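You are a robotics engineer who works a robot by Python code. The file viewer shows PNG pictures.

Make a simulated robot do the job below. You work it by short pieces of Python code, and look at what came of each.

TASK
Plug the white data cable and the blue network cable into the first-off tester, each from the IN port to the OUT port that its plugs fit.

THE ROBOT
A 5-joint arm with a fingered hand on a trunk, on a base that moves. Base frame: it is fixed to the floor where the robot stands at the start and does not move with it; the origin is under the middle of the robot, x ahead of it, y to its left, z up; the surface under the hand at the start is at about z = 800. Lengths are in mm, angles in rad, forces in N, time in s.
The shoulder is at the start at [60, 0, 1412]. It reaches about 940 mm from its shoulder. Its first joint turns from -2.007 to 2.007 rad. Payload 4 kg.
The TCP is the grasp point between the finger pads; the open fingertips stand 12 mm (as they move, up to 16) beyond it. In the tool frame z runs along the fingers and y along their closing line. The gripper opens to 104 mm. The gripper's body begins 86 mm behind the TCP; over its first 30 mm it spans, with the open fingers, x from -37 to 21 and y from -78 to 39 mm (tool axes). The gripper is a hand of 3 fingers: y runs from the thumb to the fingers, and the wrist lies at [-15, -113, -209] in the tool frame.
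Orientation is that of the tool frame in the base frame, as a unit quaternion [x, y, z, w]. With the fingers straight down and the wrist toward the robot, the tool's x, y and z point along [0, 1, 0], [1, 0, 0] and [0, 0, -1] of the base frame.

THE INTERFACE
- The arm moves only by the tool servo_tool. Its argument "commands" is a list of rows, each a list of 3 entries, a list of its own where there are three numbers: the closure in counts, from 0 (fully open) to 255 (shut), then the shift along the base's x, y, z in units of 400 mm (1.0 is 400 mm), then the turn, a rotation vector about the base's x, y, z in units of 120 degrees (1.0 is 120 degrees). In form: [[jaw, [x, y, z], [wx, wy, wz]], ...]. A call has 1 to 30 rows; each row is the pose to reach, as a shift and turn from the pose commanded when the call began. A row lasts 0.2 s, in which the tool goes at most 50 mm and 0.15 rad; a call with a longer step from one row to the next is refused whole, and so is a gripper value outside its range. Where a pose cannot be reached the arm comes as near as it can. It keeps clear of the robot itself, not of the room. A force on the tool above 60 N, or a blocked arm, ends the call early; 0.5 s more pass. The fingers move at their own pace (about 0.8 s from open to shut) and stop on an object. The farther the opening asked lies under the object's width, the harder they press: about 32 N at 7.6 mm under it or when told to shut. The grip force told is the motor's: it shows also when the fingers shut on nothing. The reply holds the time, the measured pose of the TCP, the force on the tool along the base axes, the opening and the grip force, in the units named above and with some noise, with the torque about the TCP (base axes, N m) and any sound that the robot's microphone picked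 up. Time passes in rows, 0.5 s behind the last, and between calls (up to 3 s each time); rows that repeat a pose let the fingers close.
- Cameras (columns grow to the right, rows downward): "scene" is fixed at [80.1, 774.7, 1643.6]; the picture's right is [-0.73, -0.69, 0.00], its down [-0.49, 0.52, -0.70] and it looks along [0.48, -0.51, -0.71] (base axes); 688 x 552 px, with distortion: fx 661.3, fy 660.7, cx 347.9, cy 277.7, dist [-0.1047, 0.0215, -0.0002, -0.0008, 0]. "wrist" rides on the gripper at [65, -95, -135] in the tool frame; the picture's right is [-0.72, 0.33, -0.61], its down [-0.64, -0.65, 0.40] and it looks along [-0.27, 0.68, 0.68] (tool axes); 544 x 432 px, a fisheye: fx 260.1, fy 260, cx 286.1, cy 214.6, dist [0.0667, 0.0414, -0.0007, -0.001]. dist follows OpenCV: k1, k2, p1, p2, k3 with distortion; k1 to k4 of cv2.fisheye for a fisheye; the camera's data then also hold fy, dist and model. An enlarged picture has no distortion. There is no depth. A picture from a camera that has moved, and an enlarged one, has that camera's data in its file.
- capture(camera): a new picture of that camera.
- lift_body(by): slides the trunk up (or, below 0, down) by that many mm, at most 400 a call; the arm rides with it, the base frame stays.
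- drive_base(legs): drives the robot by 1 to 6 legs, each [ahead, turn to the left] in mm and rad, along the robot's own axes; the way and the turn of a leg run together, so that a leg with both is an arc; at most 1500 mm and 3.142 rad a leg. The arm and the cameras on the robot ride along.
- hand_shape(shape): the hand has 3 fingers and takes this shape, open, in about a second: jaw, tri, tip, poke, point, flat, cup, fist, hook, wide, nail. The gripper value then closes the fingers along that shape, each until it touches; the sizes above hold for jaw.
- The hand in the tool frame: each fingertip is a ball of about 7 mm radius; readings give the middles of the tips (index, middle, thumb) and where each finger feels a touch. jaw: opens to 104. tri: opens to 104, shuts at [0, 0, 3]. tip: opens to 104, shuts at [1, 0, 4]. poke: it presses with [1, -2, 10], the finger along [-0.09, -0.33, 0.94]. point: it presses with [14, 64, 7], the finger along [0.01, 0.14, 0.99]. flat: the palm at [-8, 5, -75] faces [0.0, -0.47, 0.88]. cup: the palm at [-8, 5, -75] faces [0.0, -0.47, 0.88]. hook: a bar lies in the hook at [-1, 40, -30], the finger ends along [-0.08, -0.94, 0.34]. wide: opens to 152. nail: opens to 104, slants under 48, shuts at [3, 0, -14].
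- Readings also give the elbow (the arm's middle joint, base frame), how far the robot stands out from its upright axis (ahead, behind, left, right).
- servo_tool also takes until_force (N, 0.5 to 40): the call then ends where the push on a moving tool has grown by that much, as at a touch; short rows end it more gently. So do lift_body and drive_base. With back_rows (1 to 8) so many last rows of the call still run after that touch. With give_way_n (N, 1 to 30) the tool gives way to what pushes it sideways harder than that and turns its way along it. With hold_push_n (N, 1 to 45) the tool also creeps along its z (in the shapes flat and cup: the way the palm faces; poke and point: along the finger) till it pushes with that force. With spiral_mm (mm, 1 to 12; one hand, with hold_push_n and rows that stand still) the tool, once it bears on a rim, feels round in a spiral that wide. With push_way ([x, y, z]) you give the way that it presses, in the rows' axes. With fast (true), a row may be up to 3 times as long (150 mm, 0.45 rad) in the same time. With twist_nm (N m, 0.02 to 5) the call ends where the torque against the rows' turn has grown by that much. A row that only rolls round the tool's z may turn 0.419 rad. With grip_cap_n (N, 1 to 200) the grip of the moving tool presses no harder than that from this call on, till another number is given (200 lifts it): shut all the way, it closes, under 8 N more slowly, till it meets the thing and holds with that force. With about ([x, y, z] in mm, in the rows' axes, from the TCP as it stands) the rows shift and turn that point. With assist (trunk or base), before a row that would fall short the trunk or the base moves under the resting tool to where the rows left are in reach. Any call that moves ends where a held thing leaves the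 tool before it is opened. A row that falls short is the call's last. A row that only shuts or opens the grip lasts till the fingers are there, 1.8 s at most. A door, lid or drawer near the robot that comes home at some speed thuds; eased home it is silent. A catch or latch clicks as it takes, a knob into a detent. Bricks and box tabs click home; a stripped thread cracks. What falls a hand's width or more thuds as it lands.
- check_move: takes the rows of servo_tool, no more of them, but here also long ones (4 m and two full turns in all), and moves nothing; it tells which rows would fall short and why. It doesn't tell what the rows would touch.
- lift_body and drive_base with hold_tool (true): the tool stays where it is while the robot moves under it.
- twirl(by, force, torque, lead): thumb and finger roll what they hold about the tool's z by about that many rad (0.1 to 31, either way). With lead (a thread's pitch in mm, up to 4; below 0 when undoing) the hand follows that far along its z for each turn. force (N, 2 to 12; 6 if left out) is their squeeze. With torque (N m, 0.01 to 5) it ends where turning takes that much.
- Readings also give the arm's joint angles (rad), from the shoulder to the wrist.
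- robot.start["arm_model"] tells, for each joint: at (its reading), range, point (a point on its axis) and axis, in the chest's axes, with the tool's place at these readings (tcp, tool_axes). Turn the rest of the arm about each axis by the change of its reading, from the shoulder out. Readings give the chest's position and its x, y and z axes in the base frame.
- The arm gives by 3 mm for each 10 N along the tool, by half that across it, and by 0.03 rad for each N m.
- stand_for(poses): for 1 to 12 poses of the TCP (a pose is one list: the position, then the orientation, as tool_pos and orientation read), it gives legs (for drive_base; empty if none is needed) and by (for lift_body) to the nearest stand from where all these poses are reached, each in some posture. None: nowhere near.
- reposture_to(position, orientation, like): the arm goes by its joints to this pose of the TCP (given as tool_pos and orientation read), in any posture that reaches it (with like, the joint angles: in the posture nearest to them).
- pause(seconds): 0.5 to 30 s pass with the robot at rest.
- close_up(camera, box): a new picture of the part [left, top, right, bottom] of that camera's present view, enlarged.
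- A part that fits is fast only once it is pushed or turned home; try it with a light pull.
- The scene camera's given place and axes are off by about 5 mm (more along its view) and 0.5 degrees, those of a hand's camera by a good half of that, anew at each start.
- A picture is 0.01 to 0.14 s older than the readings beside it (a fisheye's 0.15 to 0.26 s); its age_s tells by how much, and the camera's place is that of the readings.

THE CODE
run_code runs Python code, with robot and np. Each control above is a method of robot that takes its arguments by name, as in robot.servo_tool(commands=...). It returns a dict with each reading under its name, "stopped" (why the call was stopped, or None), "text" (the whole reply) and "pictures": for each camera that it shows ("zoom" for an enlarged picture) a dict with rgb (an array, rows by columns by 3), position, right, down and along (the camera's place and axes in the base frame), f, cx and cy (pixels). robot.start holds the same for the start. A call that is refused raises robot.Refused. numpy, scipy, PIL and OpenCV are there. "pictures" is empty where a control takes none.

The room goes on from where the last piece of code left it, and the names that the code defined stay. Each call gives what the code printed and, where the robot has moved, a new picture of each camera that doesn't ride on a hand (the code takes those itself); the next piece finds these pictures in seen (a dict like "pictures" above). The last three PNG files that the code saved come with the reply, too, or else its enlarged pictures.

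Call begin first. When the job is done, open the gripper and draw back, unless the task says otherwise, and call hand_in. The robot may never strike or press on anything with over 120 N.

Request:
begin()

```text
The code runs in /workdir/runs/start0.
clock: 0.0
tool_pos: [564.6, 23.2, 1018.6]
orientation: [0.705, 0.71, 0.003, -0.002]
contact_force: [0.3, -0.7, 0.0]
torque: [0.04, -0.02, 0.01]
finger_gap: 103.6
finger_force: 0.0
shape: jaw
fingertips: [[5.9, 58.2, 3.0], [-10.6, 58.5, 3.8], [0.0, -58.5, 1.6]]
joint angles: [-0.014, 0.969, 0.0, 2.025, 0.0, -0.496, 0.012]
elbow: [362.5, 3.3, 1573.1]
trunk travel left (down, up): [-925.0, 65.0]
robot x, y, heading: [0.2, -1.9, 0.004]
stands out: [640.0, 286.0, 326.0, 326.0]
chest position: [0.3, -0.7, 1412.6]
chest axes: [[1.0, 0.0, 0.0], [0.0, 1.0, -0.0001], [0.0, 0.0001, 1.0]]
at 0 s; pictures: scene
```

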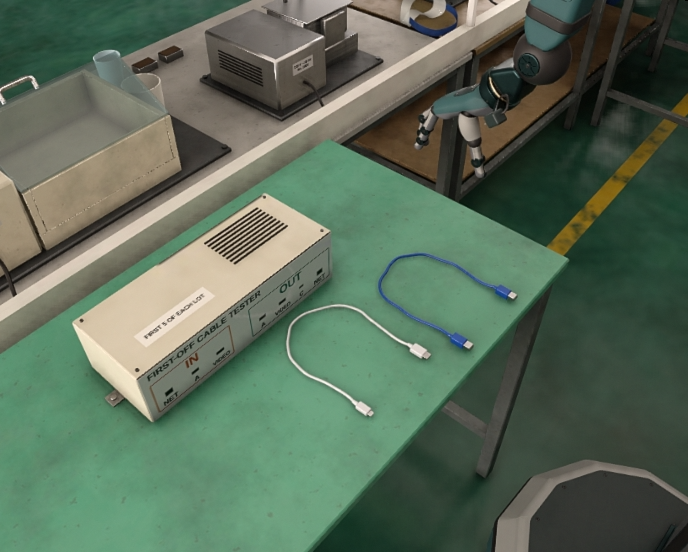

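```python
print(robot.start.keys())
print(robot.start['arm_model'])
from PIL import Image
def save(p,name):
    Image.fromarray(p['rgb']).save(name)
a=robot.close_up(camera='scene',box=[140,320,260,420]); print(a['text']); save(a['pictures']['zoom'],'a.png')
print({k:v for k,v in a['pictures']['zoom'].items() if k!='rgb'}, a['pictures']['zoom']['rgb'].shape)
a=robot.close_up(camera='scene',box=[235,245,355,345]); save(a['pictures']['zoom'],'b.png')
a=robot.close_up(camera='scene',box=[340,270,540,430]); save(a['pictures']['zoom'],'c.png')
```

```text
dict_keys(['stopped', 'text', 'clock', 'tool_pos', 'orientation', 'contact_force', 'torque', 'finger_gap', 'finger_force', 'shape', 'fingertips', 'joint angles', 'elbow', 'trunk travel left (down, up)', 'robot x, y, heading', 'stands out', 'chest position', 'chest axes', 'pictures', 'arm_model'])
{'at': [-0.01484, 0.96779, 0.0, 2.02423, 0.0, -0.4962, 0.01204], 'range': [[-1.95477, 1.95477], [-0.31416, 2.70526], [0.0, 0.0], [0.03491, 2.56563], [0.0, 0.0], [-2.00713, 2.00713], [-3.00197, 3.00197]], 'point': [[59.9, -0.1, -99.9], [59.9, -0.1, 0.1], [143.8, 1.1, 57.8], [360.6, 4.3, 161.7], [414.5, 5.1, 55.1], [450.4, 5.7, -183.4], [492.5, 6.3, -239.3]], 'axis': [[0.0, 0.0001, -1.0], [-0.0147, 0.9999, 0.0001], [0.0, 0.0, 0.0], [-0.0147, 0.9999, 0.0001], [0.0, 0.0, 0.0], [-0.0147, 0.9999, 0.0001], [0.6017, 0.0089, -0.7986]], 'slides': [False, False, False, False, False, False, False], 'tcp': [563.8, 22.9, -392.5], 'tool_axes': [[-0.0052, 1.0, 0.0073], [1.0, 0.0052, 0.0], [-0.0001, 0.0073, -1.0]]}
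5.36 times; it has an f, cx and cy of its own
{'position': array([  80.1,  774.7, 1643.6]), 'right': array([-0.7285, -0.6851,  0.    ]), 'down': array([-0.4893,  0.5204, -0.6998]), 'along': array([ 0.4794, -0.5098, -0.7143]), 'f': 3545.3, 'cx': 1145.2, 'cy': -227.5, 'age_s': 0.022} (548, 688, 3)
at 0 s; pictures: a.png, b.png, c.png
```

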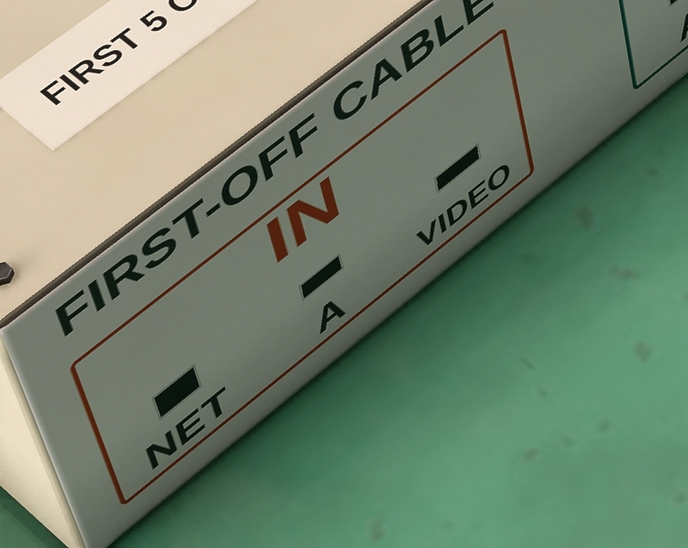

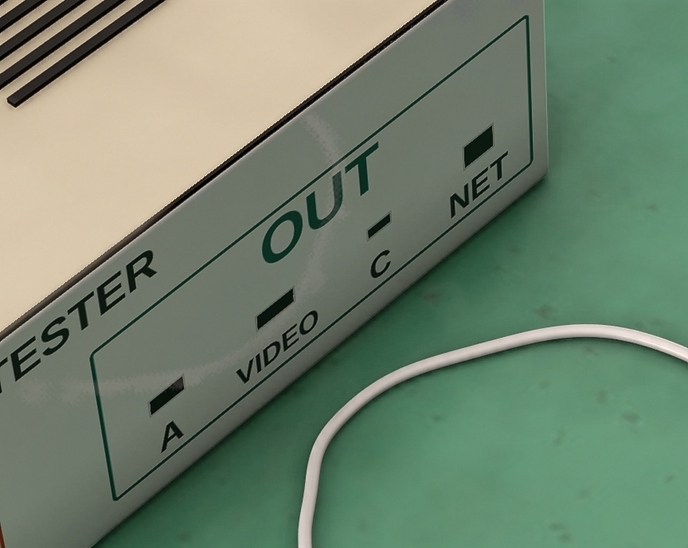

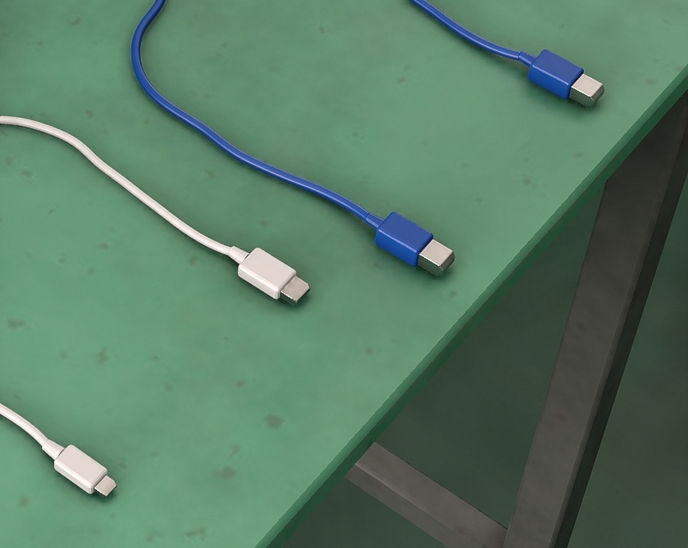

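```python
import cv2
from scipy.spatial.transform import Rotation as Rot
S=robot.start['pictures']['scene']
print({k:v for k,v in S.items() if k!='rgb'})
def ray(p,u,v):
    if 'dist' in p and p.get('dist') is not None:
        K=np.array([[p['f'],0,p['cx']],[0,p.get('fy',p['f']),p['cy']],[0,0,1.]])
        pt=np.array([[[u,v]]],float)
        if 'fish' in str(p.get('model','')):
            x,y=cv2.fisheye.undistortPoints(pt,K,np.array(p['dist'],float))[0,0]
        else:
            x,y=cv2.undistortPoints(pt,K,np.array(p['dist'],float))[0,0]
    else:
        x=(u-p['cx'])/p['f']; y=(v-p['cy'])/p['f']
    d=np.array(p['right'])*x+np.array(p['down'])*y+np.array(p['along'])
    return np.array(p['position'],float), d/np.linalg.norm(d)
def onz(p,u,v,z):
    o,d=ray(p,u,v); return o+d*(z-o[2])/d[2]
for n,(u,v) in dict(boxFL=(154,421),boxFR=(331,277),tabcorner=(568,260),tabfar=(330,141),tabedge=(310,550),C=(364,410),A=(420,352),N1=(461,341),N2=(506,293)).items():
    print(n,onz(S,u,v,800).round(1))
ims=[]
Z={}
for n,(u,v) in dict(C=(364,410),A=(420,352),N1=(461,341),N2=(506,293)).items():
    a=robot.close_up(camera='scene',box=[u-25,v-20,u+25,v+20]); Z[n]=a['pictures']['zoom']; ims.append(Z[n]['rgb']); print(a['text'],Z[n]['rgb'].shape)
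Image.fromarray(np.vstack([np.hstack(ims[:2]),np.hstack(ims[2:])])).save('a.png')
w=robot.capture(camera='wrist'); print(w['text']); W=w['pictures']['wrist']; print({k:v for k,v in W.items() if k!='rgb'}); save(W,'b.png')
```

```text
{'position': array([  80.1,  774.7, 1643.6]), 'right': array([-0.7285, -0.6851,  0.    ]), 'down': array([-0.4893,  0.5204, -0.6998]), 'along': array([ 0.4794, -0.5098, -0.7143]), 'f': 661.3, 'cx': 347.9, 'cy': 277.7, 'fy': 660.7, 'dist': array([-0.1047,  0.0215, -0.0002, -0.0008,  0.    ]), 'model': 'radial', 'age_s': 0.022}
boxFL [651.7 588.3 800. ]
boxFR [669.5 192.  800. ]
tabcorner [ 379.9 -141.1  800. ]
tabfar [ 971.1 -114.1  800. ]
tabedge [344.9 564.3 800. ]
C [438.4 358.4 800. ]
A [446.5 215.3 800. ]
N1 [411.6 151.5 800. ]
N2 [418.    9.7 800. ]
13.48 times; it has an f, cx and cy of its own (548, 688, 3)
13.57 times; it has an f, cx and cy of its own (548, 688, 3)
13.54 times; it has an f, cx and cy of its own (548, 688, 3)
13.50 times; it has an f, cx and cy of its own (548, 688, 3)
taken
{'position': array([ 468.8,   87.1, 1156.2]), 'right': array([ 0.3303, -0.7226,  0.6072]), 'down': array([-0.65  , -0.6406, -0.4088]), 'along': array([ 0.6844, -0.2597, -0.6813]), 'f': 260.1, 'cx': 286.1, 'cy': 214.6, 'fy': 260.0, 'dist': array([ 0.0667,  0.0414, -0.0007, -0.001 ]), 'model': 'fisheye', 'age_s': 0.2}
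at 0 s; pictures: a.png, b.png
```

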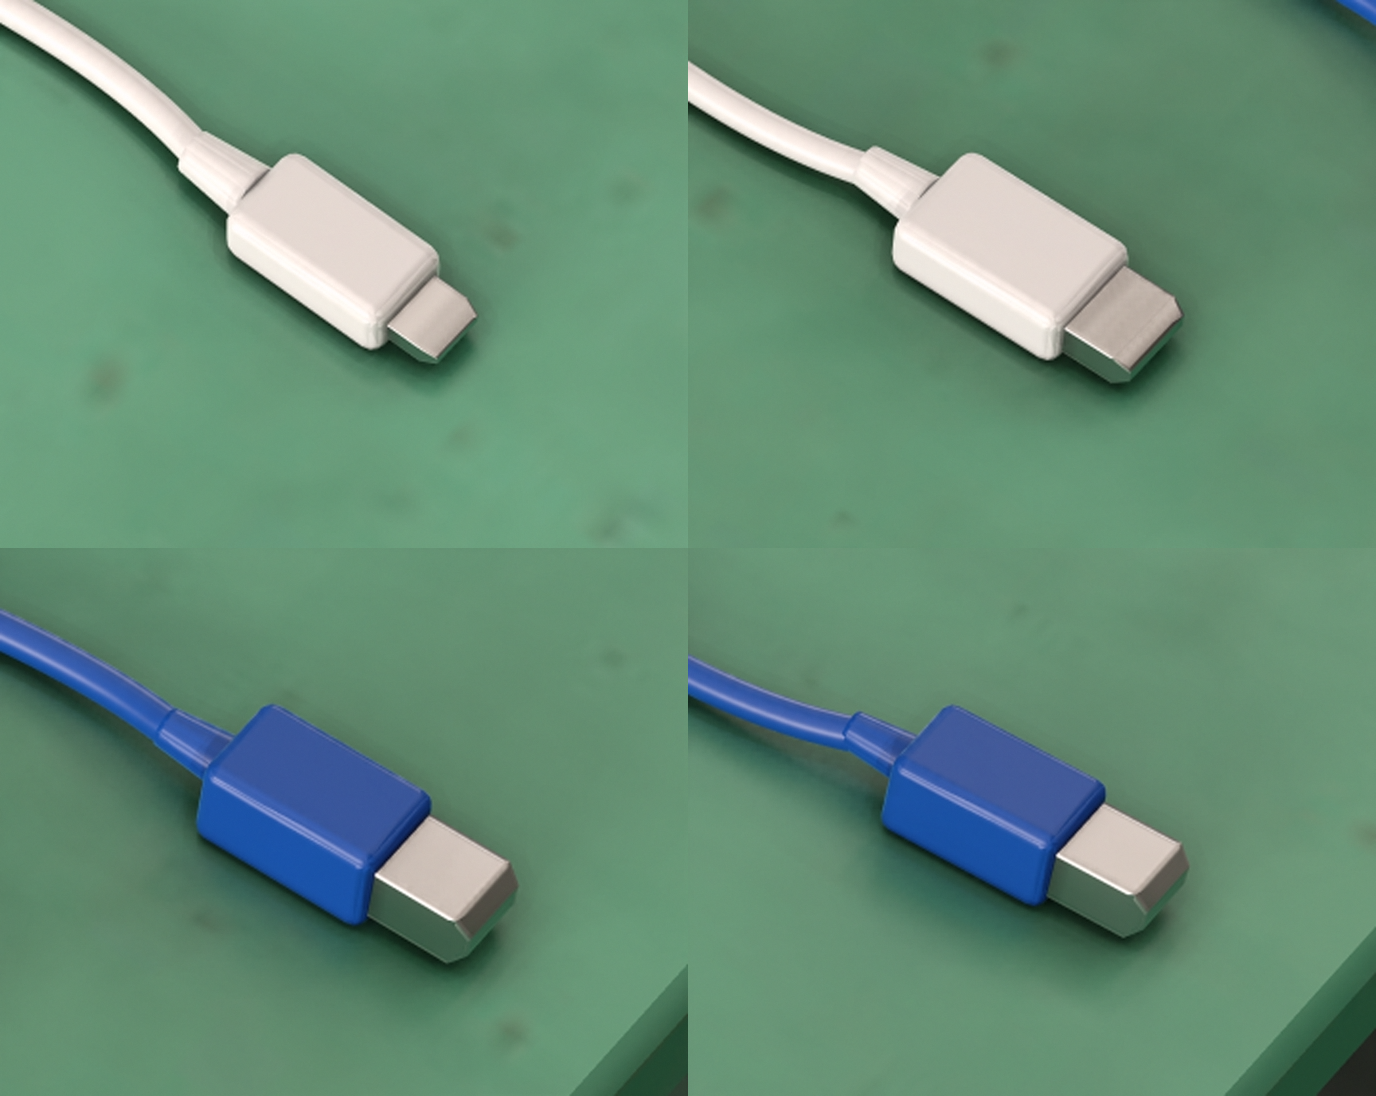

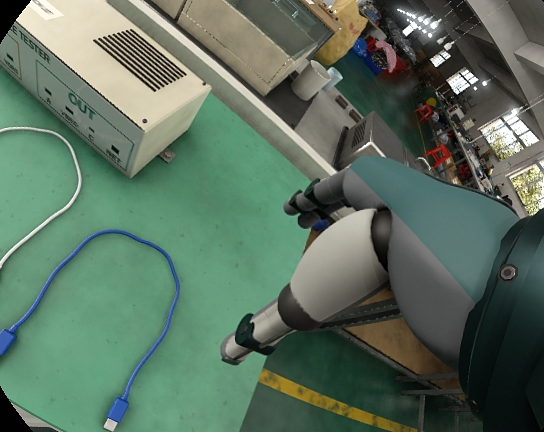

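```python
AM=robot.start['arm_model']
JI=[0,1,3,5,6]
AT=np.array(AM['at']); PT=np.array(AM['point']); AX=np.array(AM['axis']); RNG=np.array(AM['range'])
def fk_chest(q):
    R=np.eye(3); t=np.zeros(3); pts=[]
    for j in JI:
        a=AX[j]/np.linalg.norm(AX[j]); Rj=Rot.from_rotvec(a*(q[j]-AT[j])).as_matrix()
        pts.append(R@PT[j]+t)
        t=t+R@(PT[j]-Rj@PT[j]); R=R@Rj
    U,_,Vt=np.linalg.svd(np.array(AM['tool_axes']).T)
    return R@np.array(AM['tcp'])+t, R@(U@Vt), pts
p,R,pts=fk_chest(AT); print(p,R)
print('roll axis in tool',R.T@AX[6],'wrist in tool',R.T@(PT[5]-p))
# plug sizes from top-face corners
def meas(n,pts,z):
    P=np.array([onz(Z[n],u,v,z) for u,v in pts]); print(n,P.round(1).tolist()); print('  sides',[round(float(np.linalg.norm(P[i]-P[(i+1)%len(P)])),1) for i in range(len(P))])
meas('C',[(293,150),(443,252),(375,322),(226,217)],807)
meas('A',[(970-688,149),(1131-688,245),(1055-688,326),(893-688,228)],808)
meas('N1',[(273,701-548),(435,795-548),(364,872-548),(203,777-548)],813)
def height(p,top,bot,z0=800):
    B=onz(p,*bot,z0); o,d=ray(p,*top); s=np.dot((B-o)[:2],d[:2])/np.dot(d[:2],d[:2]); return (o+s*d)-B
print(height(Z['C'],(375,322),(374,354)),height(Z['A'],(1055-688,326),(1052-688,364)),height(Z['N1'],(364,872-548),(358,927-548)))
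print('box h',height(S,(136,384),(154,421)),height(S,(331,232),(331,277)))
for uv in [(495,540),(497,515),(532,476),(588,460),(640,472),(687,497)]:
    print(uv,onz(S,*uv,300).round(),onz(S,*uv,200).round())
print('leg',onz(S,485,477,0))
a=robot.close_up(camera='scene',box=[390,0,610,180]); save(a['pictures']['zoom'],'a.png')
a=robot.close_up(camera='scene',box=[400,320,688,552]); save(a['pictures']['zoom'],'b.png')
```

```text
[ 563.8   22.9 -392.5] [[-5.19979114e-03  9.99986479e-01 -6.89778523e-05]
 [ 9.99959836e-01  5.20015613e-03  7.29970679e-03]
 [ 7.29996679e-03 -3.10181311e-05 -9.99973354e-01]]
roll axis in tool [-5.88252694e-05  6.01762917e-01  7.98602184e-01] wrist in tool [ -15.0832298  -113.49439525 -209.21216127]
C [[450.2, 353.9, 807.0], [429.2, 352.4, 807.0], [428.6, 364.2, 807.0], [449.7, 365.4, 807.0]]
  sides [21.0, 11.8, 21.1, 11.5]
A [[460.0, 211.0, 808.0], [437.1, 209.2, 808.0], [436.1, 224.7, 808.0], [459.1, 226.5, 808.0]]
  sides [23.0, 15.5, 23.1, 15.5]
N1 [[423.7, 151.9, 813.0], [400.9, 150.4, 813.0], [400.1, 165.6, 813.0], [422.7, 167.1, 813.0]]
  sides [22.8, 15.3, 22.6, 15.2]
[0.01335833 0.01134119 6.3640618 ] [0.18849385 0.12201687 7.2070423 ] [ 0.49928638  0.26235467 10.27451976]
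box h [ 1.24277699  3.90130801 97.53083166] [ -1.37867407  -1.38803045 107.46111956]
(495, 540) [235. 163. 300.] [246. 118. 200.]
(497, 515) [264. 115. 300.] [277.  66. 200.]
(532, 476) [258. -14. 300.] [272. -73. 200.]
(588, 460) [ 184. -135.  300.] [ 192. -203.  200.]
(640, 472) [  79. -188.  300.] [  78. -260.  200.]
(687, 497) [ -31. -203.  300.] [ -39. -276.  200.]
leg [ 392.14191027 -100.97924582    0.        ]
at 0 s; pictures: a.png, b.png
```

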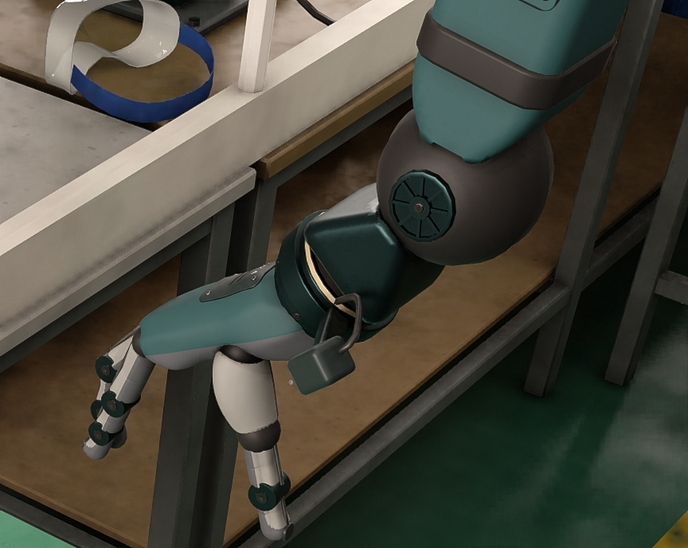

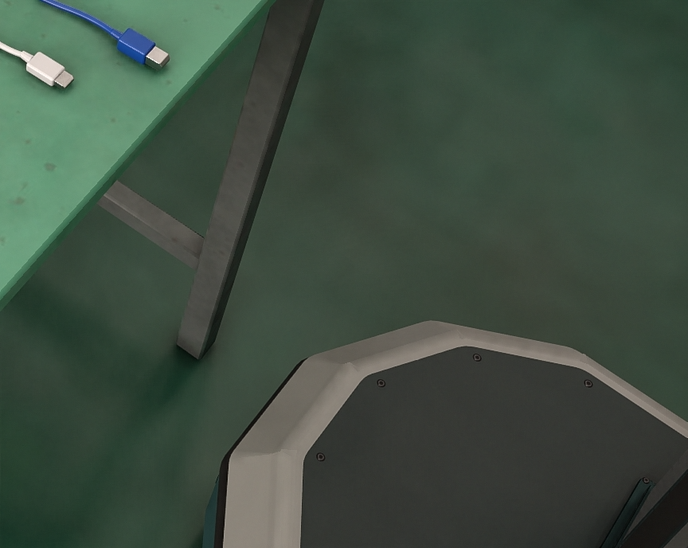

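```python
LAST={}
def upd(r):
    LAST.clear(); LAST.update({k:v for k,v in r.items() if k!='pictures'}); return r
def brief(r=None):
    r=r or LAST
    print({k:(np.round(r[k],3).tolist() if isinstance(r[k],(list,np.ndarray)) and k!='x' else r[k]) for k in ['stopped','tool_pos','contact_force','torque','finger_gap','finger_force','fingertips'] if k in r})
def zoom(cam,box):
    return robot.close_up(camera=cam,box=[float(b) for b in box])['pictures']['zoom']
def grid(ims,name,n=2):
    ims=[i['rgb'] if isinstance(i,dict) else i for i in ims]
    h=max(i.shape[0] for i in ims); w=max(i.shape[1] for i in ims)
    rows=(len(ims)+n-1)//n; G=np.zeros((rows*h,n*w,3),np.uint8)
    for k,i in enumerate(ims): G[(k//n)*h:(k//n)*h+i.shape[0],(k%n)*w:(k%n)*w+i.shape[1]]=i
    Image.fromarray(G).save(name)
ims=[];ims2=[]
for sh in ['nail','tip','jaw']:
    r=upd(robot.hand_shape(shape=sh)); print(sh); brief()
    for j in [150,190,215]:
        r=upd(robot.servo_tool(commands=[[j,[0,0,0],[0,0,0]]]*2)); print(j,r['finger_gap'],r['fingertips'])
    ims.append(zoom('scene',[400,80,520,190])); ims2.append(zoom('wrist',[200,170,400,340]))
print(r['text'])
grid(ims+ims2,'a.png',3)
```

```text
nail
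{'stopped': None, 'tool_pos': [564.5, 23.2, 1018.7], 'contact_force': [-0.7, 0.3, -0.1], 'torque': [0.02, 0.01, -0.01], 'finger_gap': 103.3, 'finger_force': 0.0, 'fingertips': [[0.8, 57.8, 2.4], [-8.8, -3.1, -42.9], [0.0, -58.5, 1.6]]}
150 43.2 [[0.9, 27.7, -14.5], [-9.4, -4.2, -46.5], [0.8, -28.6, -14.8]]
190 25.5 [[2.3, 20.2, -14.1], [-9.4, -4.2, -46.5], [2.1, -21.2, -14.8]]
215 16.2 [[2.8, 14.2, -13.7], [-9.4, -4.2, -46.5], [2.8, -15.1, -16.4]]
tip
{'stopped': None, 'tool_pos': [564.5, 23.2, 1018.6], 'contact_force': [-0.5, -0.8, 0.2], 'torque': [-0.02, 0.01, 0.06], 'finger_gap': 94.4, 'finger_force': 0.1, 'fingertips': [[0.7, 54.5, 3.2], [-9.4, -4.2, -46.5], [1.6, -56.1, 2.9]]}
150 42.5 [[0.1, 27.4, 2.8], [-9.4, -4.2, -46.5], [0.3, -28.8, 2.2]]
190 23.0 [[1.6, 15.8, 3.9], [-8.8, -3.9, -48.2], [0.8, -15.3, 2.0]]
215 14.7 [[-0.2, 15.1, 3.9], [-8.6, -3.6, -47.3], [0.7, -15.7, 2.7]]
jaw
{'stopped': None, 'tool_pos': [564.6, 23.3, 1018.6], 'contact_force': [0.2, 0.1, 0.4], 'torque': [0.03, 0.0, 0.03], 'finger_gap': 94.4, 'finger_force': 0.1, 'fingertips': [[5.4, 55.3, 4.2], [-10.8, 51.8, 4.3], [-0.1, -57.2, 1.8]]}
150 43.6 [[6.8, 27.5, 4.5], [-11.0, 28.7, 4.6], [0.4, -28.9, 2.5]]
190 25.8 [[7.0, 20.0, 4.3], [-10.7, 19.7, 4.6], [0.1, -19.8, 2.5]]
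215 15.5 [[6.1, 14.9, 3.8], [-10.4, 15.0, 4.1], [-0.8, -16.1, 2.9]]
clock: 15.8
tool_pos: [564.5, 23.2, 1018.6]
orientation: [0.705, 0.71, 0.003, -0.002]
contact_force: [-0.7, -0.9, 0.8]
mean force: [0.11, -0.02, -0.12]
torque: [0.0, 0.03, -0.03]
finger_gap: 15.5
finger_force: 0.0
shape: jaw
fingertips: [[6.1, 14.9, 3.8], [-10.4, 15.0, 4.1], [-0.8, -16.1, 2.9]]
joint angles: [-0.014, 0.969, 0.0, 2.025, 0.0, -0.496, 0.012]
elbow: [362.5, 3.3, 1573.1]
joints allow a turn about the tool's z of: [0.0, 0.0]
trunk travel left (down, up): [-925.0, 65.0]
robot x, y, heading: [0.2, -1.9, 0.004]
stands out: [618.0, 286.0, 326.0, 326.0]
chest position: [0.3, -0.7, 1412.6]
chest axes: [[1.0, 0.0, 0.0], [0.0, 1.0, -0.0001], [0.0, 0.0001, 1.0]]
at 16 s; pictures: scene
```

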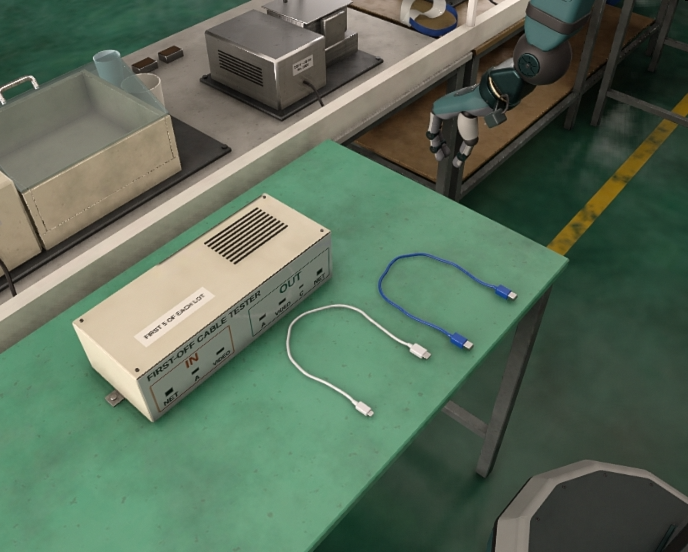

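View /workdir/runs/start0/a.png

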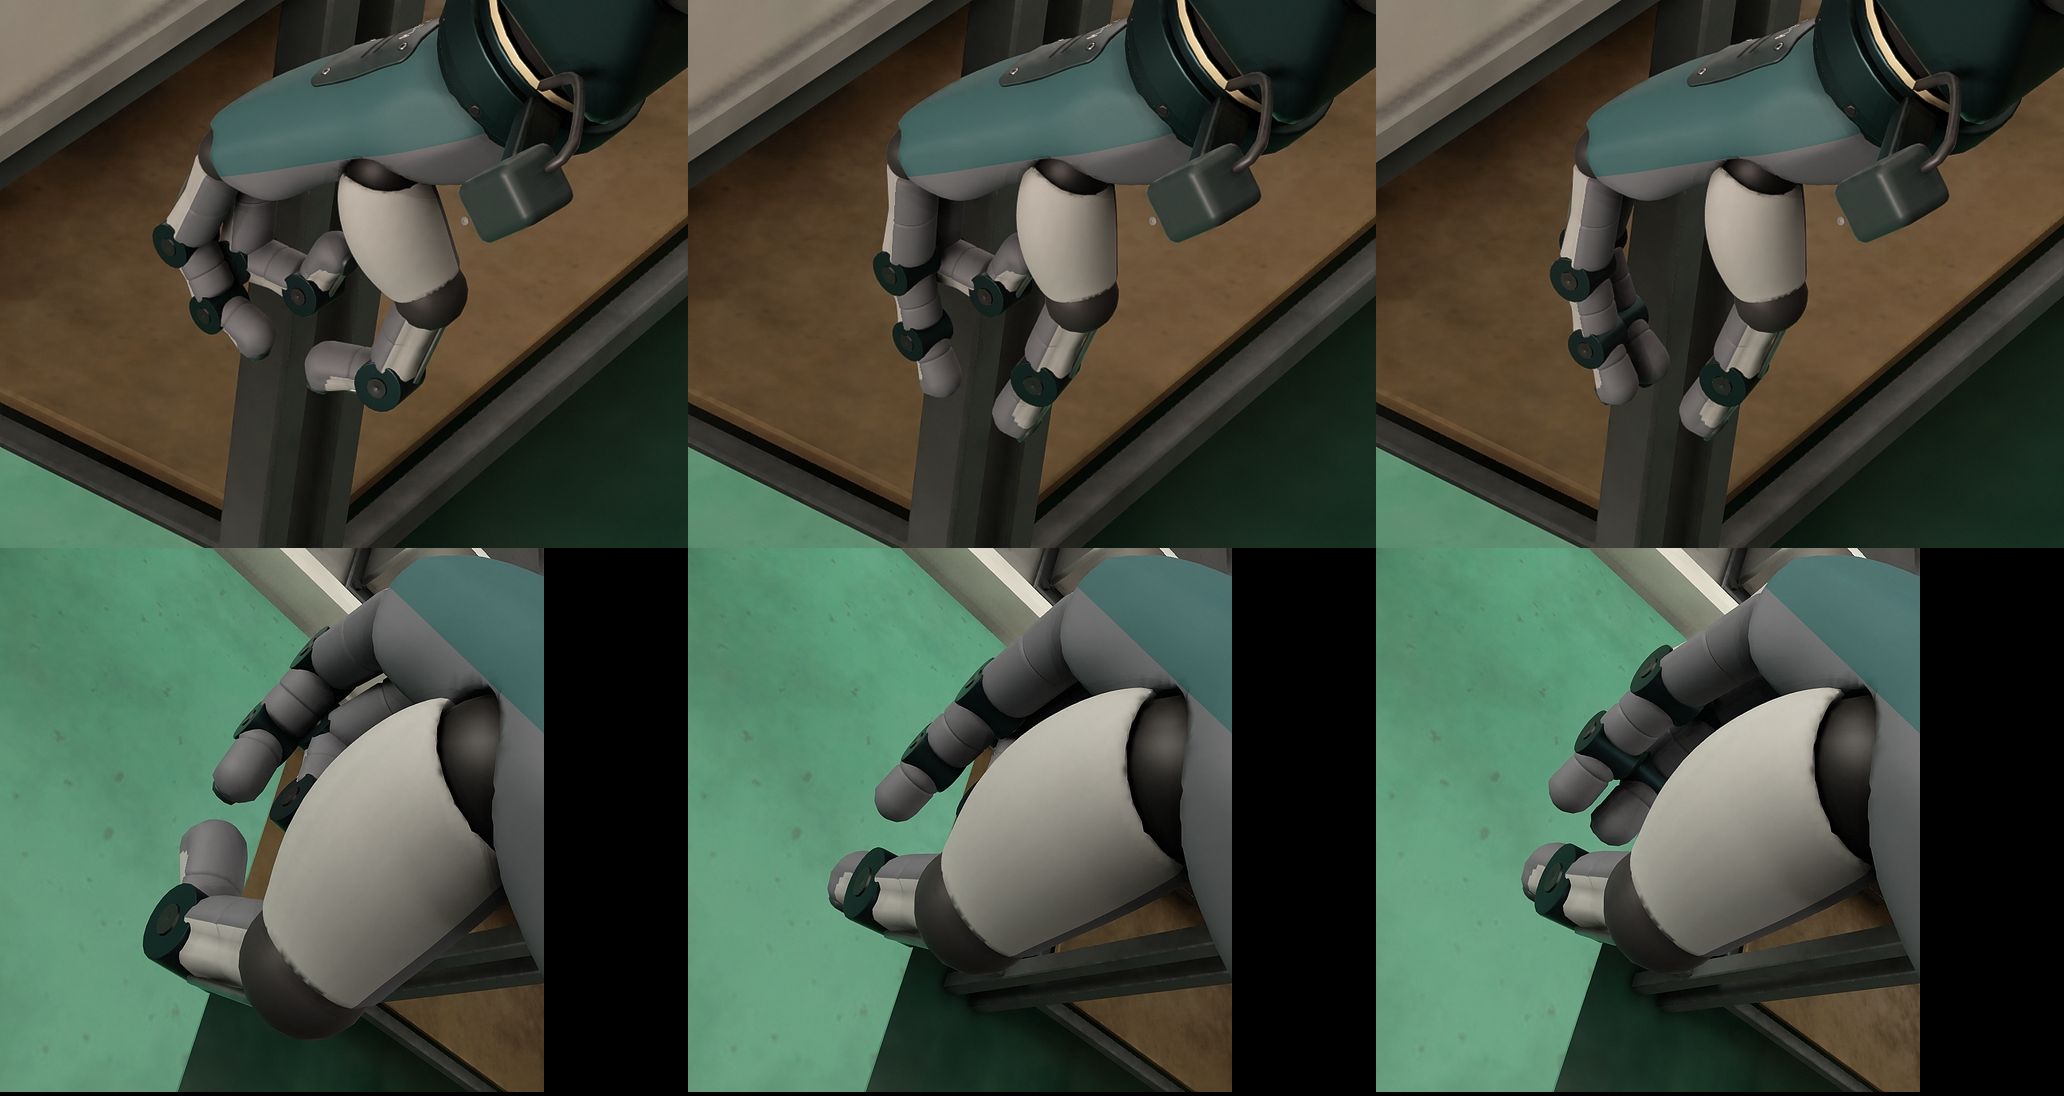

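```python
from scipy.optimize import least_squares
CNT=[0]
def out(ims,n=2):
    CNT[0]+=1; grid(ims if isinstance(ims,list) else [ims],f'p{CNT[0]:03d}.png',n if isinstance(ims,list) else 1)
def Rz(a): return Rot.from_rotvec([0,0,a]).as_matrix()
def cur():
    return np.array(LAST['tool_pos'],float),Rot.from_quat(LAST['orientation']).as_matrix()
def chest():
    U,_,Vt=np.linalg.svd(np.array(LAST['chest axes'],float).T)
    return np.array(LAST['chest position'],float),U@Vt
def q7(x): return np.array([x[0],x[1],0,x[2],0,x[3],x[4]])
def q5(): return np.array(LAST['joint angles'])[JI]
def fk(x,ch=None):
    c,Rc=ch or chest(); p,R,pts=fk_chest(q7(x)); return c+Rc@p,Rc@R
def ik(p,R,x0=None,ch=None):
    ch=ch or chest()
    def f(x):
        pp,RR=fk(x,ch); return np.r_[(pp-p),60*Rot.from_matrix(RR@R.T).as_rotvec()]
    lo,hi=RNG[JI,0].copy(),RNG[JI,1].copy(); lo[2]=0.22
    x0=np.clip(q5() if x0 is None else x0,lo+1e-3,hi-1e-3)
    s=least_squares(f,x0,bounds=(lo,hi))
    return s.x,np.linalg.norm(s.fun[:3]),np.degrees(s.fun[3:]/60)
def ikm(p,R,ch=None):
    best=None
    for w,ro in [(-.5,0),(-.5,1.5),(-.5,-1.5),(1.2,2.3),(1.2,-2.3)]:
        s=ik(p,R,np.array([0,1.2,1.3,w,ro]),ch); c=s[1]+np.linalg.norm(s[2])
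        if best is None or c<best[0]-1e-3: best=(c,s)
    return best[1]
def ikp(p,ps,ro,x0,ch=None):
    # position, pitch sum, roll
    ch=ch or chest()
    f=lambda y: fk([y[0],y[1],y[2],ps-y[1]-y[2],ro],ch)[0]-p
    y0=np.array(x0[:3],float); y0[2]=max(y0[2],0.3)
    s=least_squares(f,y0,bounds=([-3,-1,0.215],[3,3.2,3]))
    y=s.x; return np.array([y[0],y[1],y[2],ps-y[1]-y[2],ro]),np.linalg.norm(s.fun)
def graspR(theta,phi):
    # plug points along theta; tool y = plug's left; fingers lean toward the tip by phi
    a=np.array([np.cos(theta),np.sin(theta),0]); s=np.array([-a[1],a[0],0]); z=a*np.sin(phi)-np.array([0,0,np.cos(phi)])
    return np.c_[np.cross(s,z),s,z]
WR=np.array([-15.08,-113.49,-209.21]); RA=np.array([0,0.60176,0.7986])
def stand(p,R,Dw,head):
    w=p+R@WR; r=R@RA; h=r[:2]/np.linalg.norm(r[:2])
    if h[0]*np.cos(0.8)+h[1]*np.sin(0.8)<0: h=-h
    sh=w[:2]-Dw*h; return sh-60*np.array([np.cos(head),np.sin(head)])
D=np.radians
TH=D(2.8); nn=np.array([np.cos(TH),np.sin(TH),0]); vv=np.array([-np.sin(TH),np.cos(TH),0])
F0=np.array([660.6,390,800.])
def onplane(p,u,v,P0,n):
    o,d=ray(p,u,v); return o+d*np.dot(P0-o,n)/np.dot(d,n)
PORT0={n:onplane(S,*uv,F0,nn) for n,uv in dict(INNET=(169.3,391.5),INA=(195.5,371.5),INV=(220,352),OA=(262,318),OV=(282,302),OC=(301,286),ONET=(319,271)).items()}
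for k,v in PORT0.items(): print(k,v.round(1))
for name,p,th,Dw in [('INA',PORT0['INA']-12*nn,TH,640),('INNET',PORT0['INNET']-12*nn,TH,650),('OC',PORT0['OC']-12*nn,TH,620),('ONET',PORT0['ONET']-12*nn,TH,620),('A',np.array([450,218,807.]),D(184),650),('N1',np.array([414,159,807.]),D(184),640),('N2',np.array([420,16,807.]),D(184),600)]:
    for phi in [40,45,50]:
        R=graspR(th,D(phi)); b=stand(p,R,Dw,0)
        x,e,er=ikm(p,R,(np.r_[b,1150.],np.eye(3)))
        print(name,phi,b.round(),'leg dist',np.linalg.norm(b-[392,-101]).round(),x.round(2),round(e,1),er.round(1))
def clen(pts): 
    P=np.array([onz(S,u,v,802) for u,v in pts]); return np.linalg.norm(np.diff(P,axis=0),axis=1).sum()
print(clen([(355,404),(335,388),(305,372),(291,358),(288,340),(294,321),(312,310),(338,305),(360,311),(380,327),(395,341),(411,347)]))
print(clen([(451,336),(435,327),(410,316),(388,302),(380,288),(386,270),(400,258),(422,254),(455,265),(475,281),(497,289)]))
```

```text
INNET [652.8 550.4 836.1]
INA [655.2 500.  834. ]
INV [657.7 450.2 833.5]
OA [662.1 358.9 834.1]
OV [664.4 312.7 833.9]
OC [666.6 266.7 835.7]
ONET [668.8 221.4 837. ]
INA 40 [  75. -127.] leg dist 318.0 [-0.91  1.33  0.91 -0.01 -0.95] 0.0 [-0. -0. -0.]
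INA 45 [  37. -108.] leg dist 355.0 [-0.87  1.36  0.88 -0.07 -1.03] 0.0 [-0. -0. -0.]
INA 50 [  5. -92.] leg dist 388.0 [-0.83  1.39  0.86 -0.14 -1.1 ] 0.0 [-0. -0. -0.]
INNET 40 [ 66. -84.] leg dist 326.0 [-0.91  1.37  0.82  0.04 -0.95] 0.0 [-0. -0. -0.]
INNET 45 [ 28. -65.] leg dist 366.0 [-0.87  1.4   0.8  -0.02 -1.03] 0.0 [-0. -0. -0.]
INNET 50 [ -5. -49.] leg dist 400.0 [-0.83  1.43  0.77 -0.09 -1.1 ] 0.0 [-0. -0. -0.]
OC 40 [  99. -344.] leg dist 381.0 [-0.91  1.26  1.06 -0.09 -0.95] 0.0 [-0. -0. -0.]
OC 45 [  61. -326.] leg dist 400.0 [-0.87  1.28  1.04 -0.15 -1.03] 0.0 [-0. -0. -0.]
OC 50 [  30. -310.] leg dist 419.0 [-0.83  1.32  1.02 -0.22 -1.1 ] 0.0 [-0. -0. -0.]
ONET 40 [ 101. -389.] leg dist 410.0 [-0.91  1.25  1.06 -0.09 -0.95] 0.0 [-0. -0. -0.]
ONET 45 [  64. -372.] leg dist 425.0 [-0.87  1.28  1.04 -0.15 -1.03] 0.0 [-0. -0. -0.]
ONET 50 [  32. -356.] leg dist 441.0 [-0.83  1.31  1.02 -0.22 -1.1 ] 0.0 [-0. -0. -0.]
A 40 [ 118. -183.] leg dist 286.0 [-0.93  1.45  0.75  1.85  2.19] 0.0 [ 0.  0. -0.]
A 45 [ 108. -163.] leg dist 290.0 [-0.89  1.48  0.72  1.91  2.11] 0.0 [ 0.  0. -0.]
A 50 [ 102. -145.] leg dist 294.0 [-0.85  1.52  0.68  1.98  2.04] 0.0 [ 0.  0. -0.]
N1 40 [  88. -234.] leg dist 331.0 [-0.93  1.4   0.85  1.8   2.19] 0.0 [ 0.  0. -0.]
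N1 45 [  79. -214.] leg dist 333.0 [-0.89  1.43  0.82  1.86  2.11] 0.0 [ 0.  0. -0.]
N1 50 [  72. -197.] leg dist 334.0 [-0.85  1.47  0.79  1.92  2.04] 0.0 [ 0.  0. -0.]
N2 40 [ 118. -345.] leg dist 367.0 [-0.93  1.27  1.14  1.65  2.19] 0.0 [ 0.  0. -0.]
N2 45 [ 110. -326.] leg dist 361.0 [-0.89  1.3   1.12  1.7   2.11] 0.0 [ 0.  0. -0.]
N2 50 [ 105. -310.] leg dist 355.0 [-0.85  1.33  1.09  1.75  2.04] 0.0 [ 0.  0. -0.]
452.3037938002862
450.0879674240059
at 16 s; pictures: none, as the robot has not moved
```

```python
def basepose():
    c,Rc=chest(); return c[0],c[1],np.arctan2(Rc[1,0],Rc[0,0])
def wrap(a): return (a+np.pi)%(2*np.pi)-np.pi
def drive_to(x,y,h,hold=False):
    x0,y0,h0=basepose(); d=np.hypot(x-x0,y-y0); a=np.arctan2(y-y0,x-x0)
    if abs(wrap(a-h0))>np.pi/2: a=wrap(a+np.pi); d=-d
    legs=[[0,float(wrap(a-h0))],[float(d),0],[0,float(wrap(h-a))]]
    legs=[l for l in legs if abs(l[0])>1 or abs(l[1])>0.003]
    r=upd(robot.drive_base(legs=legs,hold_tool=True) if hold else robot.drive_base(legs=legs)); print(legs,r['stopped'],np.round(basepose(),3),r['robot x, y, heading']); return r
JAW=[215]
def rows_to(poses,jaw,ref=None):
    p0,R0=ref or cur()
    return [[int(jaw),((p-p0)/400).tolist(),(Rot.from_matrix(R@R0.T).as_rotvec()/D(120)).tolist()] for p,R in poses]
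print(onz(S,598,125,0),onz(S,545,125,0))
r=drive_to(50,-92,0); print(r['text'])
p,R=cur(); pp,RR=fk(q5()); print(p-pp,np.degrees(Rot.from_matrix(R@RR.T).as_rotvec()))
```

```text
[ 1017.9625565  -1911.54777573     0.        ] [ 1196.52577439 -1733.32264121     0.        ]
[[0, -1.0722941346644648], [103.95085377234763, 0], [0, 1.0722941346644648]] None [ 4.81e+01 -9.00e+01 -3.40e-02] [47.3, -90.4, -0.038]
clock: 22.6
tool_pos: [611.4, -86.7, 1020.6]
orientation: [0.717, 0.697, 0.002, -0.002]
contact_force: [-1.0, -0.4, -0.2]
torque: [-0.02, -0.01, -0.02]
finger_gap: 15.1
finger_force: 0.1
shape: jaw
fingertips: [[6.1, 14.9, 3.8], [-10.4, 15.0, 4.1], [-0.8, -16.1, 2.9]]
joint angles: [-0.016, 0.969, 0.0, 2.025, 0.0, -0.496, 0.012]
elbow: [408.1, -99.9, 1575.4]
trunk travel left (down, up): [-925.0, 65.0]
robot x, y, heading: [47.3, -90.4, -0.038]
stands out: [618.0, 286.0, 326.0, 326.0]
chest position: [48.1, -90.0, 1412.7]
chest axes: [[0.9994, -0.0341, 0.0], [0.0341, 0.9994, -0.0001], [0.0, 0.0001, 1.0]]
[-6.60085797e-04 -9.22432794e-01  1.19009179e+00] [-0.08925585 -0.11955933 -0.03263412]
at 23 s; pictures: scene
```

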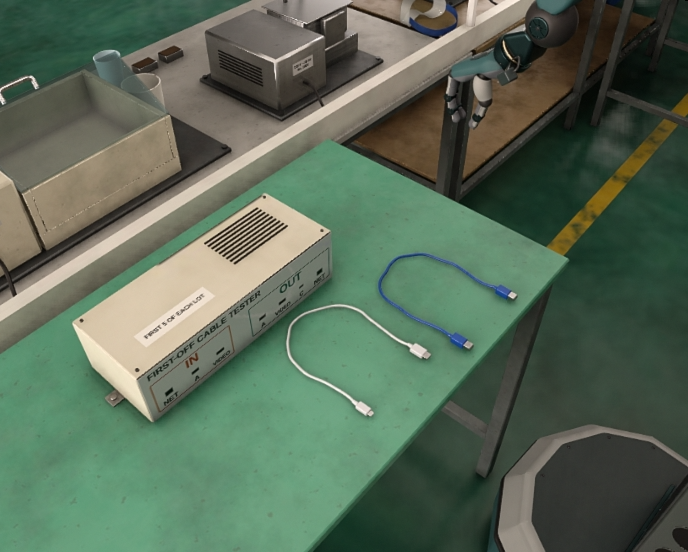

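```python
def psr(x): return x[1]+x[2]+x[3],x[4]
def plan(p1,ps1,ro1,step=40,astep=0.12,via=None):
    p0,_=cur(); x0=q5(); ps0,ro0=psr(x0); ch=chest()
    pm,Rm=fk(x0,ch); off=p0-pm
    x1,e=ikp(p1-off,ps1,ro1,x0,ch)
    n=int(max(1,np.ceil(np.linalg.norm(p1-p0)/step),np.ceil(np.linalg.norm([ps1-ps0,ro1-ro0,x1[0]-x0[0]])/astep)))
    while True:
        P=[];x=x0;ok=True;Rp=Rm;X=[]
        for k in range(1,n+1):
            t=k/n; p=p0+(p1-p0)*t
            x,e=ikp(p-off,ps0+(ps1-ps0)*t,ro0+(ro1-ro0)*t,x,ch)
            if e>0.5 or np.any(x<RNG[JI,0]-.02) or np.any(x>RNG[JI,1]+0.005): raise Exception(f'unreach at {t:.2f} {x.round(2)} {e:.1f}')
            R=fk(x,ch)[1]
            if Rot.from_matrix(R@Rp.T).magnitude()>min(0.145,astep*1.2): ok=False
            P.append((p,R)); Rp=R; X.append(x)
        if ok: return P,(p0,Rm),X
        n+=max(1,n//5)
def go(p1,ps1=None,ro1=None,step=40,astep=0.12,jaw=None,**kw):
    if jaw is not None: JAW[0]=jaw
    p1=np.array(p1,float); a,b=psr(q5()); ps1=a if ps1 is None else ps1; ro1=b if ro1 is None else ro1
    P,ref,X=plan(p1,ps1,ro1,step,astep)
    while P:
        ch_,P=P[:30],P[30:]
        r=upd(robot.servo_tool(commands=rows_to(ch_,JAW[0],ref),**kw)); ref=ch_[-1]
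        if r['stopped']: print('STOP',r['text']); break
    return r
def goR(p,R,**kw):
    x,e,er=ikm(np.array(p,float),R); ps,ro=psr(x)
    if e>1 or np.abs(er).max()>0.5: print('ik res',round(e,1),er.round(1))
    return go(p,ps,ro,**kw)
def st(): 
    print('pos',LAST['tool_pos'],'q',q5().round(3),'F',LAST.get('mean force',LAST['contact_force']),'T',LAST['torque'],'gap',LAST['finger_gap'],LAST['finger_force'],'chest',LAST['chest position'])
r=go([560,100,1040]); st()
r=upd(robot.lift_body(by=-180,hold_tool=True)); print(r['stopped']); st()
upd(robot.hand_shape(shape='tip'))
x,e,er=ikm(PORT0['INA']-12*nn,graspR(TH,D(45))); print(x,e,er)
PS,RO=psr(x)
r=go([560,400,960],PS,RO,jaw=170); st(); print(r['text'])
w=robot.capture(camera='wrist')['pictures']['wrist']; out(w)
```

```text
pos [560.6, 97.4, 1039.1] q [-0.4    0.899  2.096 -0.497  0.009] F [0.7, -0.4, 0.6] T [0.0, 0.04, 0.0] gap 15.1 0.0 chest [48.0, -89.6, 1412.7]
None
pos [560.4, 97.8, 1040.0] q [-0.403  0.382  2.213 -0.098  0.012] F [0.1, 0.0, 0.4] T [-0.03, 0.0, 0.0] gap 15.1 0.0 chest [46.6, -90.6, 1232.1]
[-0.89743701  1.52184584  0.81511214 -0.16612276 -1.03090939] 0.010024550974588391 [-0.06063247 -0.07081269 -0.12746561]
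pos [561.2, 402.1, 959.8] q [-0.895  0.908  1.733 -0.466 -1.037] F [0.3, 0.0, -0.9] T [-0.01, 0.0, -0.02] gap 33.4 0.0 chest [46.6, -90.6, 1232.2]
clock: 31.5
tool_pos: [561.2, 402.1, 959.8]
orientation: [-0.025, 0.923, 0.006, 0.385]
contact_force: [0.3, 0.0, -0.9]
torque: [-0.01, 0.0, -0.02]
finger_gap: 33.4
finger_force: 0.0
shape: tip
fingertips: [[0.1, 23.8, 4.4], [-8.8, -3.8, -47.2], [1.0, -25.4, 2.9]]
joint angles: [-0.895, 0.908, 0.0, 1.733, 0.0, -0.466, -1.037]
elbow: [297.1, 128.5, 1411.1]
joints allow a turn about the tool's z of: [0.0, 0.0]
trunk travel left (down, up): [-745.0, 245.0]
robot x, y, heading: [47.3, -90.4, -0.038]
stands out: [515.0, 286.0, 556.0, 326.0]
chest position: [46.6, -90.6, 1232.2]
chest axes: [[0.9994, -0.0346, 0.0001], [0.0346, 0.9994, -0.0002], [-0.0001, 0.0002, 1.0]]
at 31 s; pictures: scene, p001.png
```

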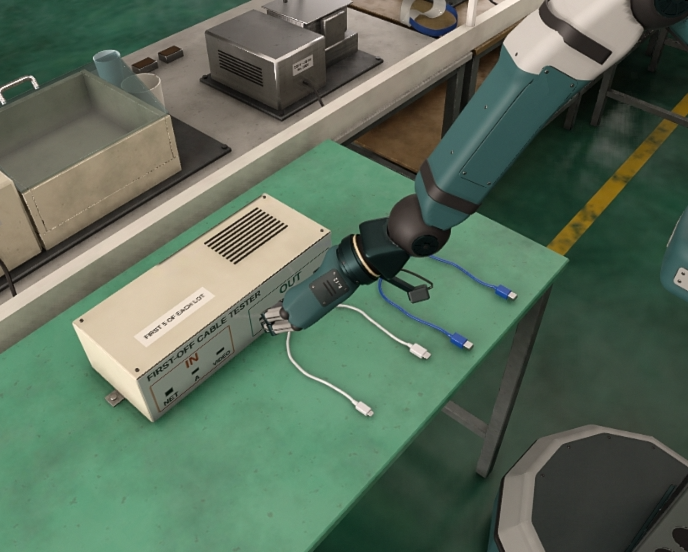

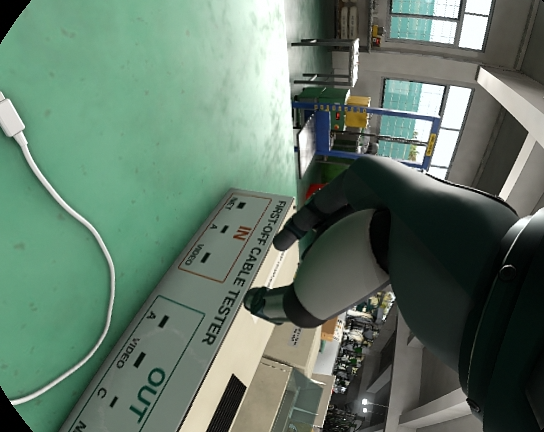

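```python
def proj(p,P):
    P=np.atleast_2d(P).astype(float)-np.array(p['position']); X=np.c_[P@p['right'],P@p['down'],P@p['along']]
    if p.get('dist') is not None:
        K=np.array([[p['f'],0,p['cx']],[0,p.get('fy',p['f']),p['cy']],[0,0,1.]])
        if 'fish' in str(p.get('model','')):
            r=np.hypot(X[:,0],X[:,1]); th=np.arctan2(r,X[:,2]); k=p['dist']; td=th*(1+k[0]*th**2+k[1]*th**4+k[2]*th**6+k[3]*th**8)
            return np.c_[K[0,0]*td*X[:,0]/r+K[0,2],K[1,1]*td*X[:,1]/r+K[1,2]]
        return cv2.projectPoints(X,np.zeros(3),np.zeros(3),K,np.array(p['dist'],float))[0][:,0]
    return np.c_[p['f']*X[:,0]/X[:,2]+p['cx'],p['f']*X[:,1]/X[:,2]+p['cy']]
def cap(c): return robot.capture(camera=c)['pictures'][c]
def look(cam,P,half,full=None):
    f=full or (S if cam=='scene' else cap('wrist'))
    u,v=proj(f,P)[0]; h=half*f['f']/np.linalg.norm(np.array(P)-f['position']); H,Wd=f['rgb'].shape[:2]
    hw=h*Wd/H
    u=np.clip(u,hw,Wd-hw); v=np.clip(v,h,H-h)
    z=zoom(cam,[u-hw,v-h,u+hw,v+h]); z['cam']=cam; z['tool']=cur(); return z
def rect(p,C,ex,ey,w,h,s):
    # picture of the plane round C; ex to the right, ey upward; s px per mm
    a,b=np.meshgrid((np.arange(int(w*s))+.5)/s-w/2,h/2-(np.arange(int(h*s))+.5)/s)
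    uv=proj(p,np.array(C)+a.reshape(-1,1)*ex+b.reshape(-1,1)*ey).astype(np.float32).reshape(a.shape+(2,))
    return cv2.remap(p['rgb'],uv[...,0],uv[...,1],cv2.INTER_CUBIC)
UP=np.array([0,0,1.])
OBS=[]; ims=[]
def shoot(names):
    f=cap('wrist')
    for n in names:
        u,v=proj(f,PORT0[n])[0]
        if not(25<u<520 and 25<v<407): continue
        z=look('wrist',PORT0[n],28,f); OBS.append((n,z)); ims.append(rect(z,PORT0[n],-vv,UP,50,40,6))
for p,ps,ro in [([560,400,960],PS,RO),([600,470,900],PS,RO),([600,380,900],PS,RO+.3),([610,270,910],PS,RO+.2)]:
    go(p,ps,ro); upd(robot.pause(seconds=0.5)); st(); shoot(['INNET','INA','OA','OC','ONET'])
print([n for n,_ in OBS]); print({k:v for k,v in OBS[0][1].items() if k!='rgb'})
out(ims,5)
```

```text
pos [558.5, 398.2, 959.1] q [-0.897  0.904  1.749 -0.489 -1.026] F [-0.34, 0.35, 0.14] T [0.01, 0.03, 0.0] gap 33.4 0.1 chest [46.7, -90.6, 1232.2]
pos [598.7, 470.2, 899.0] q [-0.92   1.196  1.306 -0.328 -1.03 ] F [-0.08, -0.16, 0.04] T [-0.01, 0.01, -0.01] gap 33.4 0.1 chest [46.7, -90.6, 1232.2]
pos [600.7, 382.7, 901.4] q [-0.819  1.07   1.599 -0.503 -0.733] F [0.25, -0.13, -0.29] T [0.01, 0.0, 0.0] gap 33.4 0.1 chest [46.7, -90.5, 1232.2]
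pos [610.4, 268.4, 910.3] q [-0.684  0.953  1.868 -0.644 -0.831] F [-0.17, -0.4, -0.09] T [0.03, 0.0, 0.01] gap 33.4 0.0 chest [46.7, -90.7, 1232.2]
['INNET', 'INA', 'OA', 'OC', 'INNET', 'INA', 'OA', 'INNET', 'INA', 'OA', 'INNET', 'INA', 'OA', 'OC', 'ONET']
{'position': array([ 423.1,  298.3, 1009.6]), 'right': array([0.058 , 0.3218, 0.945 ]), 'down': array([ 0.7654, -0.6221,  0.1648]), 'along': array([ 0.641 ,  0.7137, -0.2825]), 'f': 2029.4, 'cx': 649.8, 'cy': 324.3, 'age_s': 0.205, 'cam': 'wrist', 'tool': (array([558.5, 398.2, 959.1]), array([[-0.70438975, -0.04168309,  0.70858846],
       [-0.02478421,  0.99910985,  0.0341358 ],
       [-0.70938059,  0.0064831 , -0.70479582]]))}
at 39 s; pictures: scene, p002.png
```

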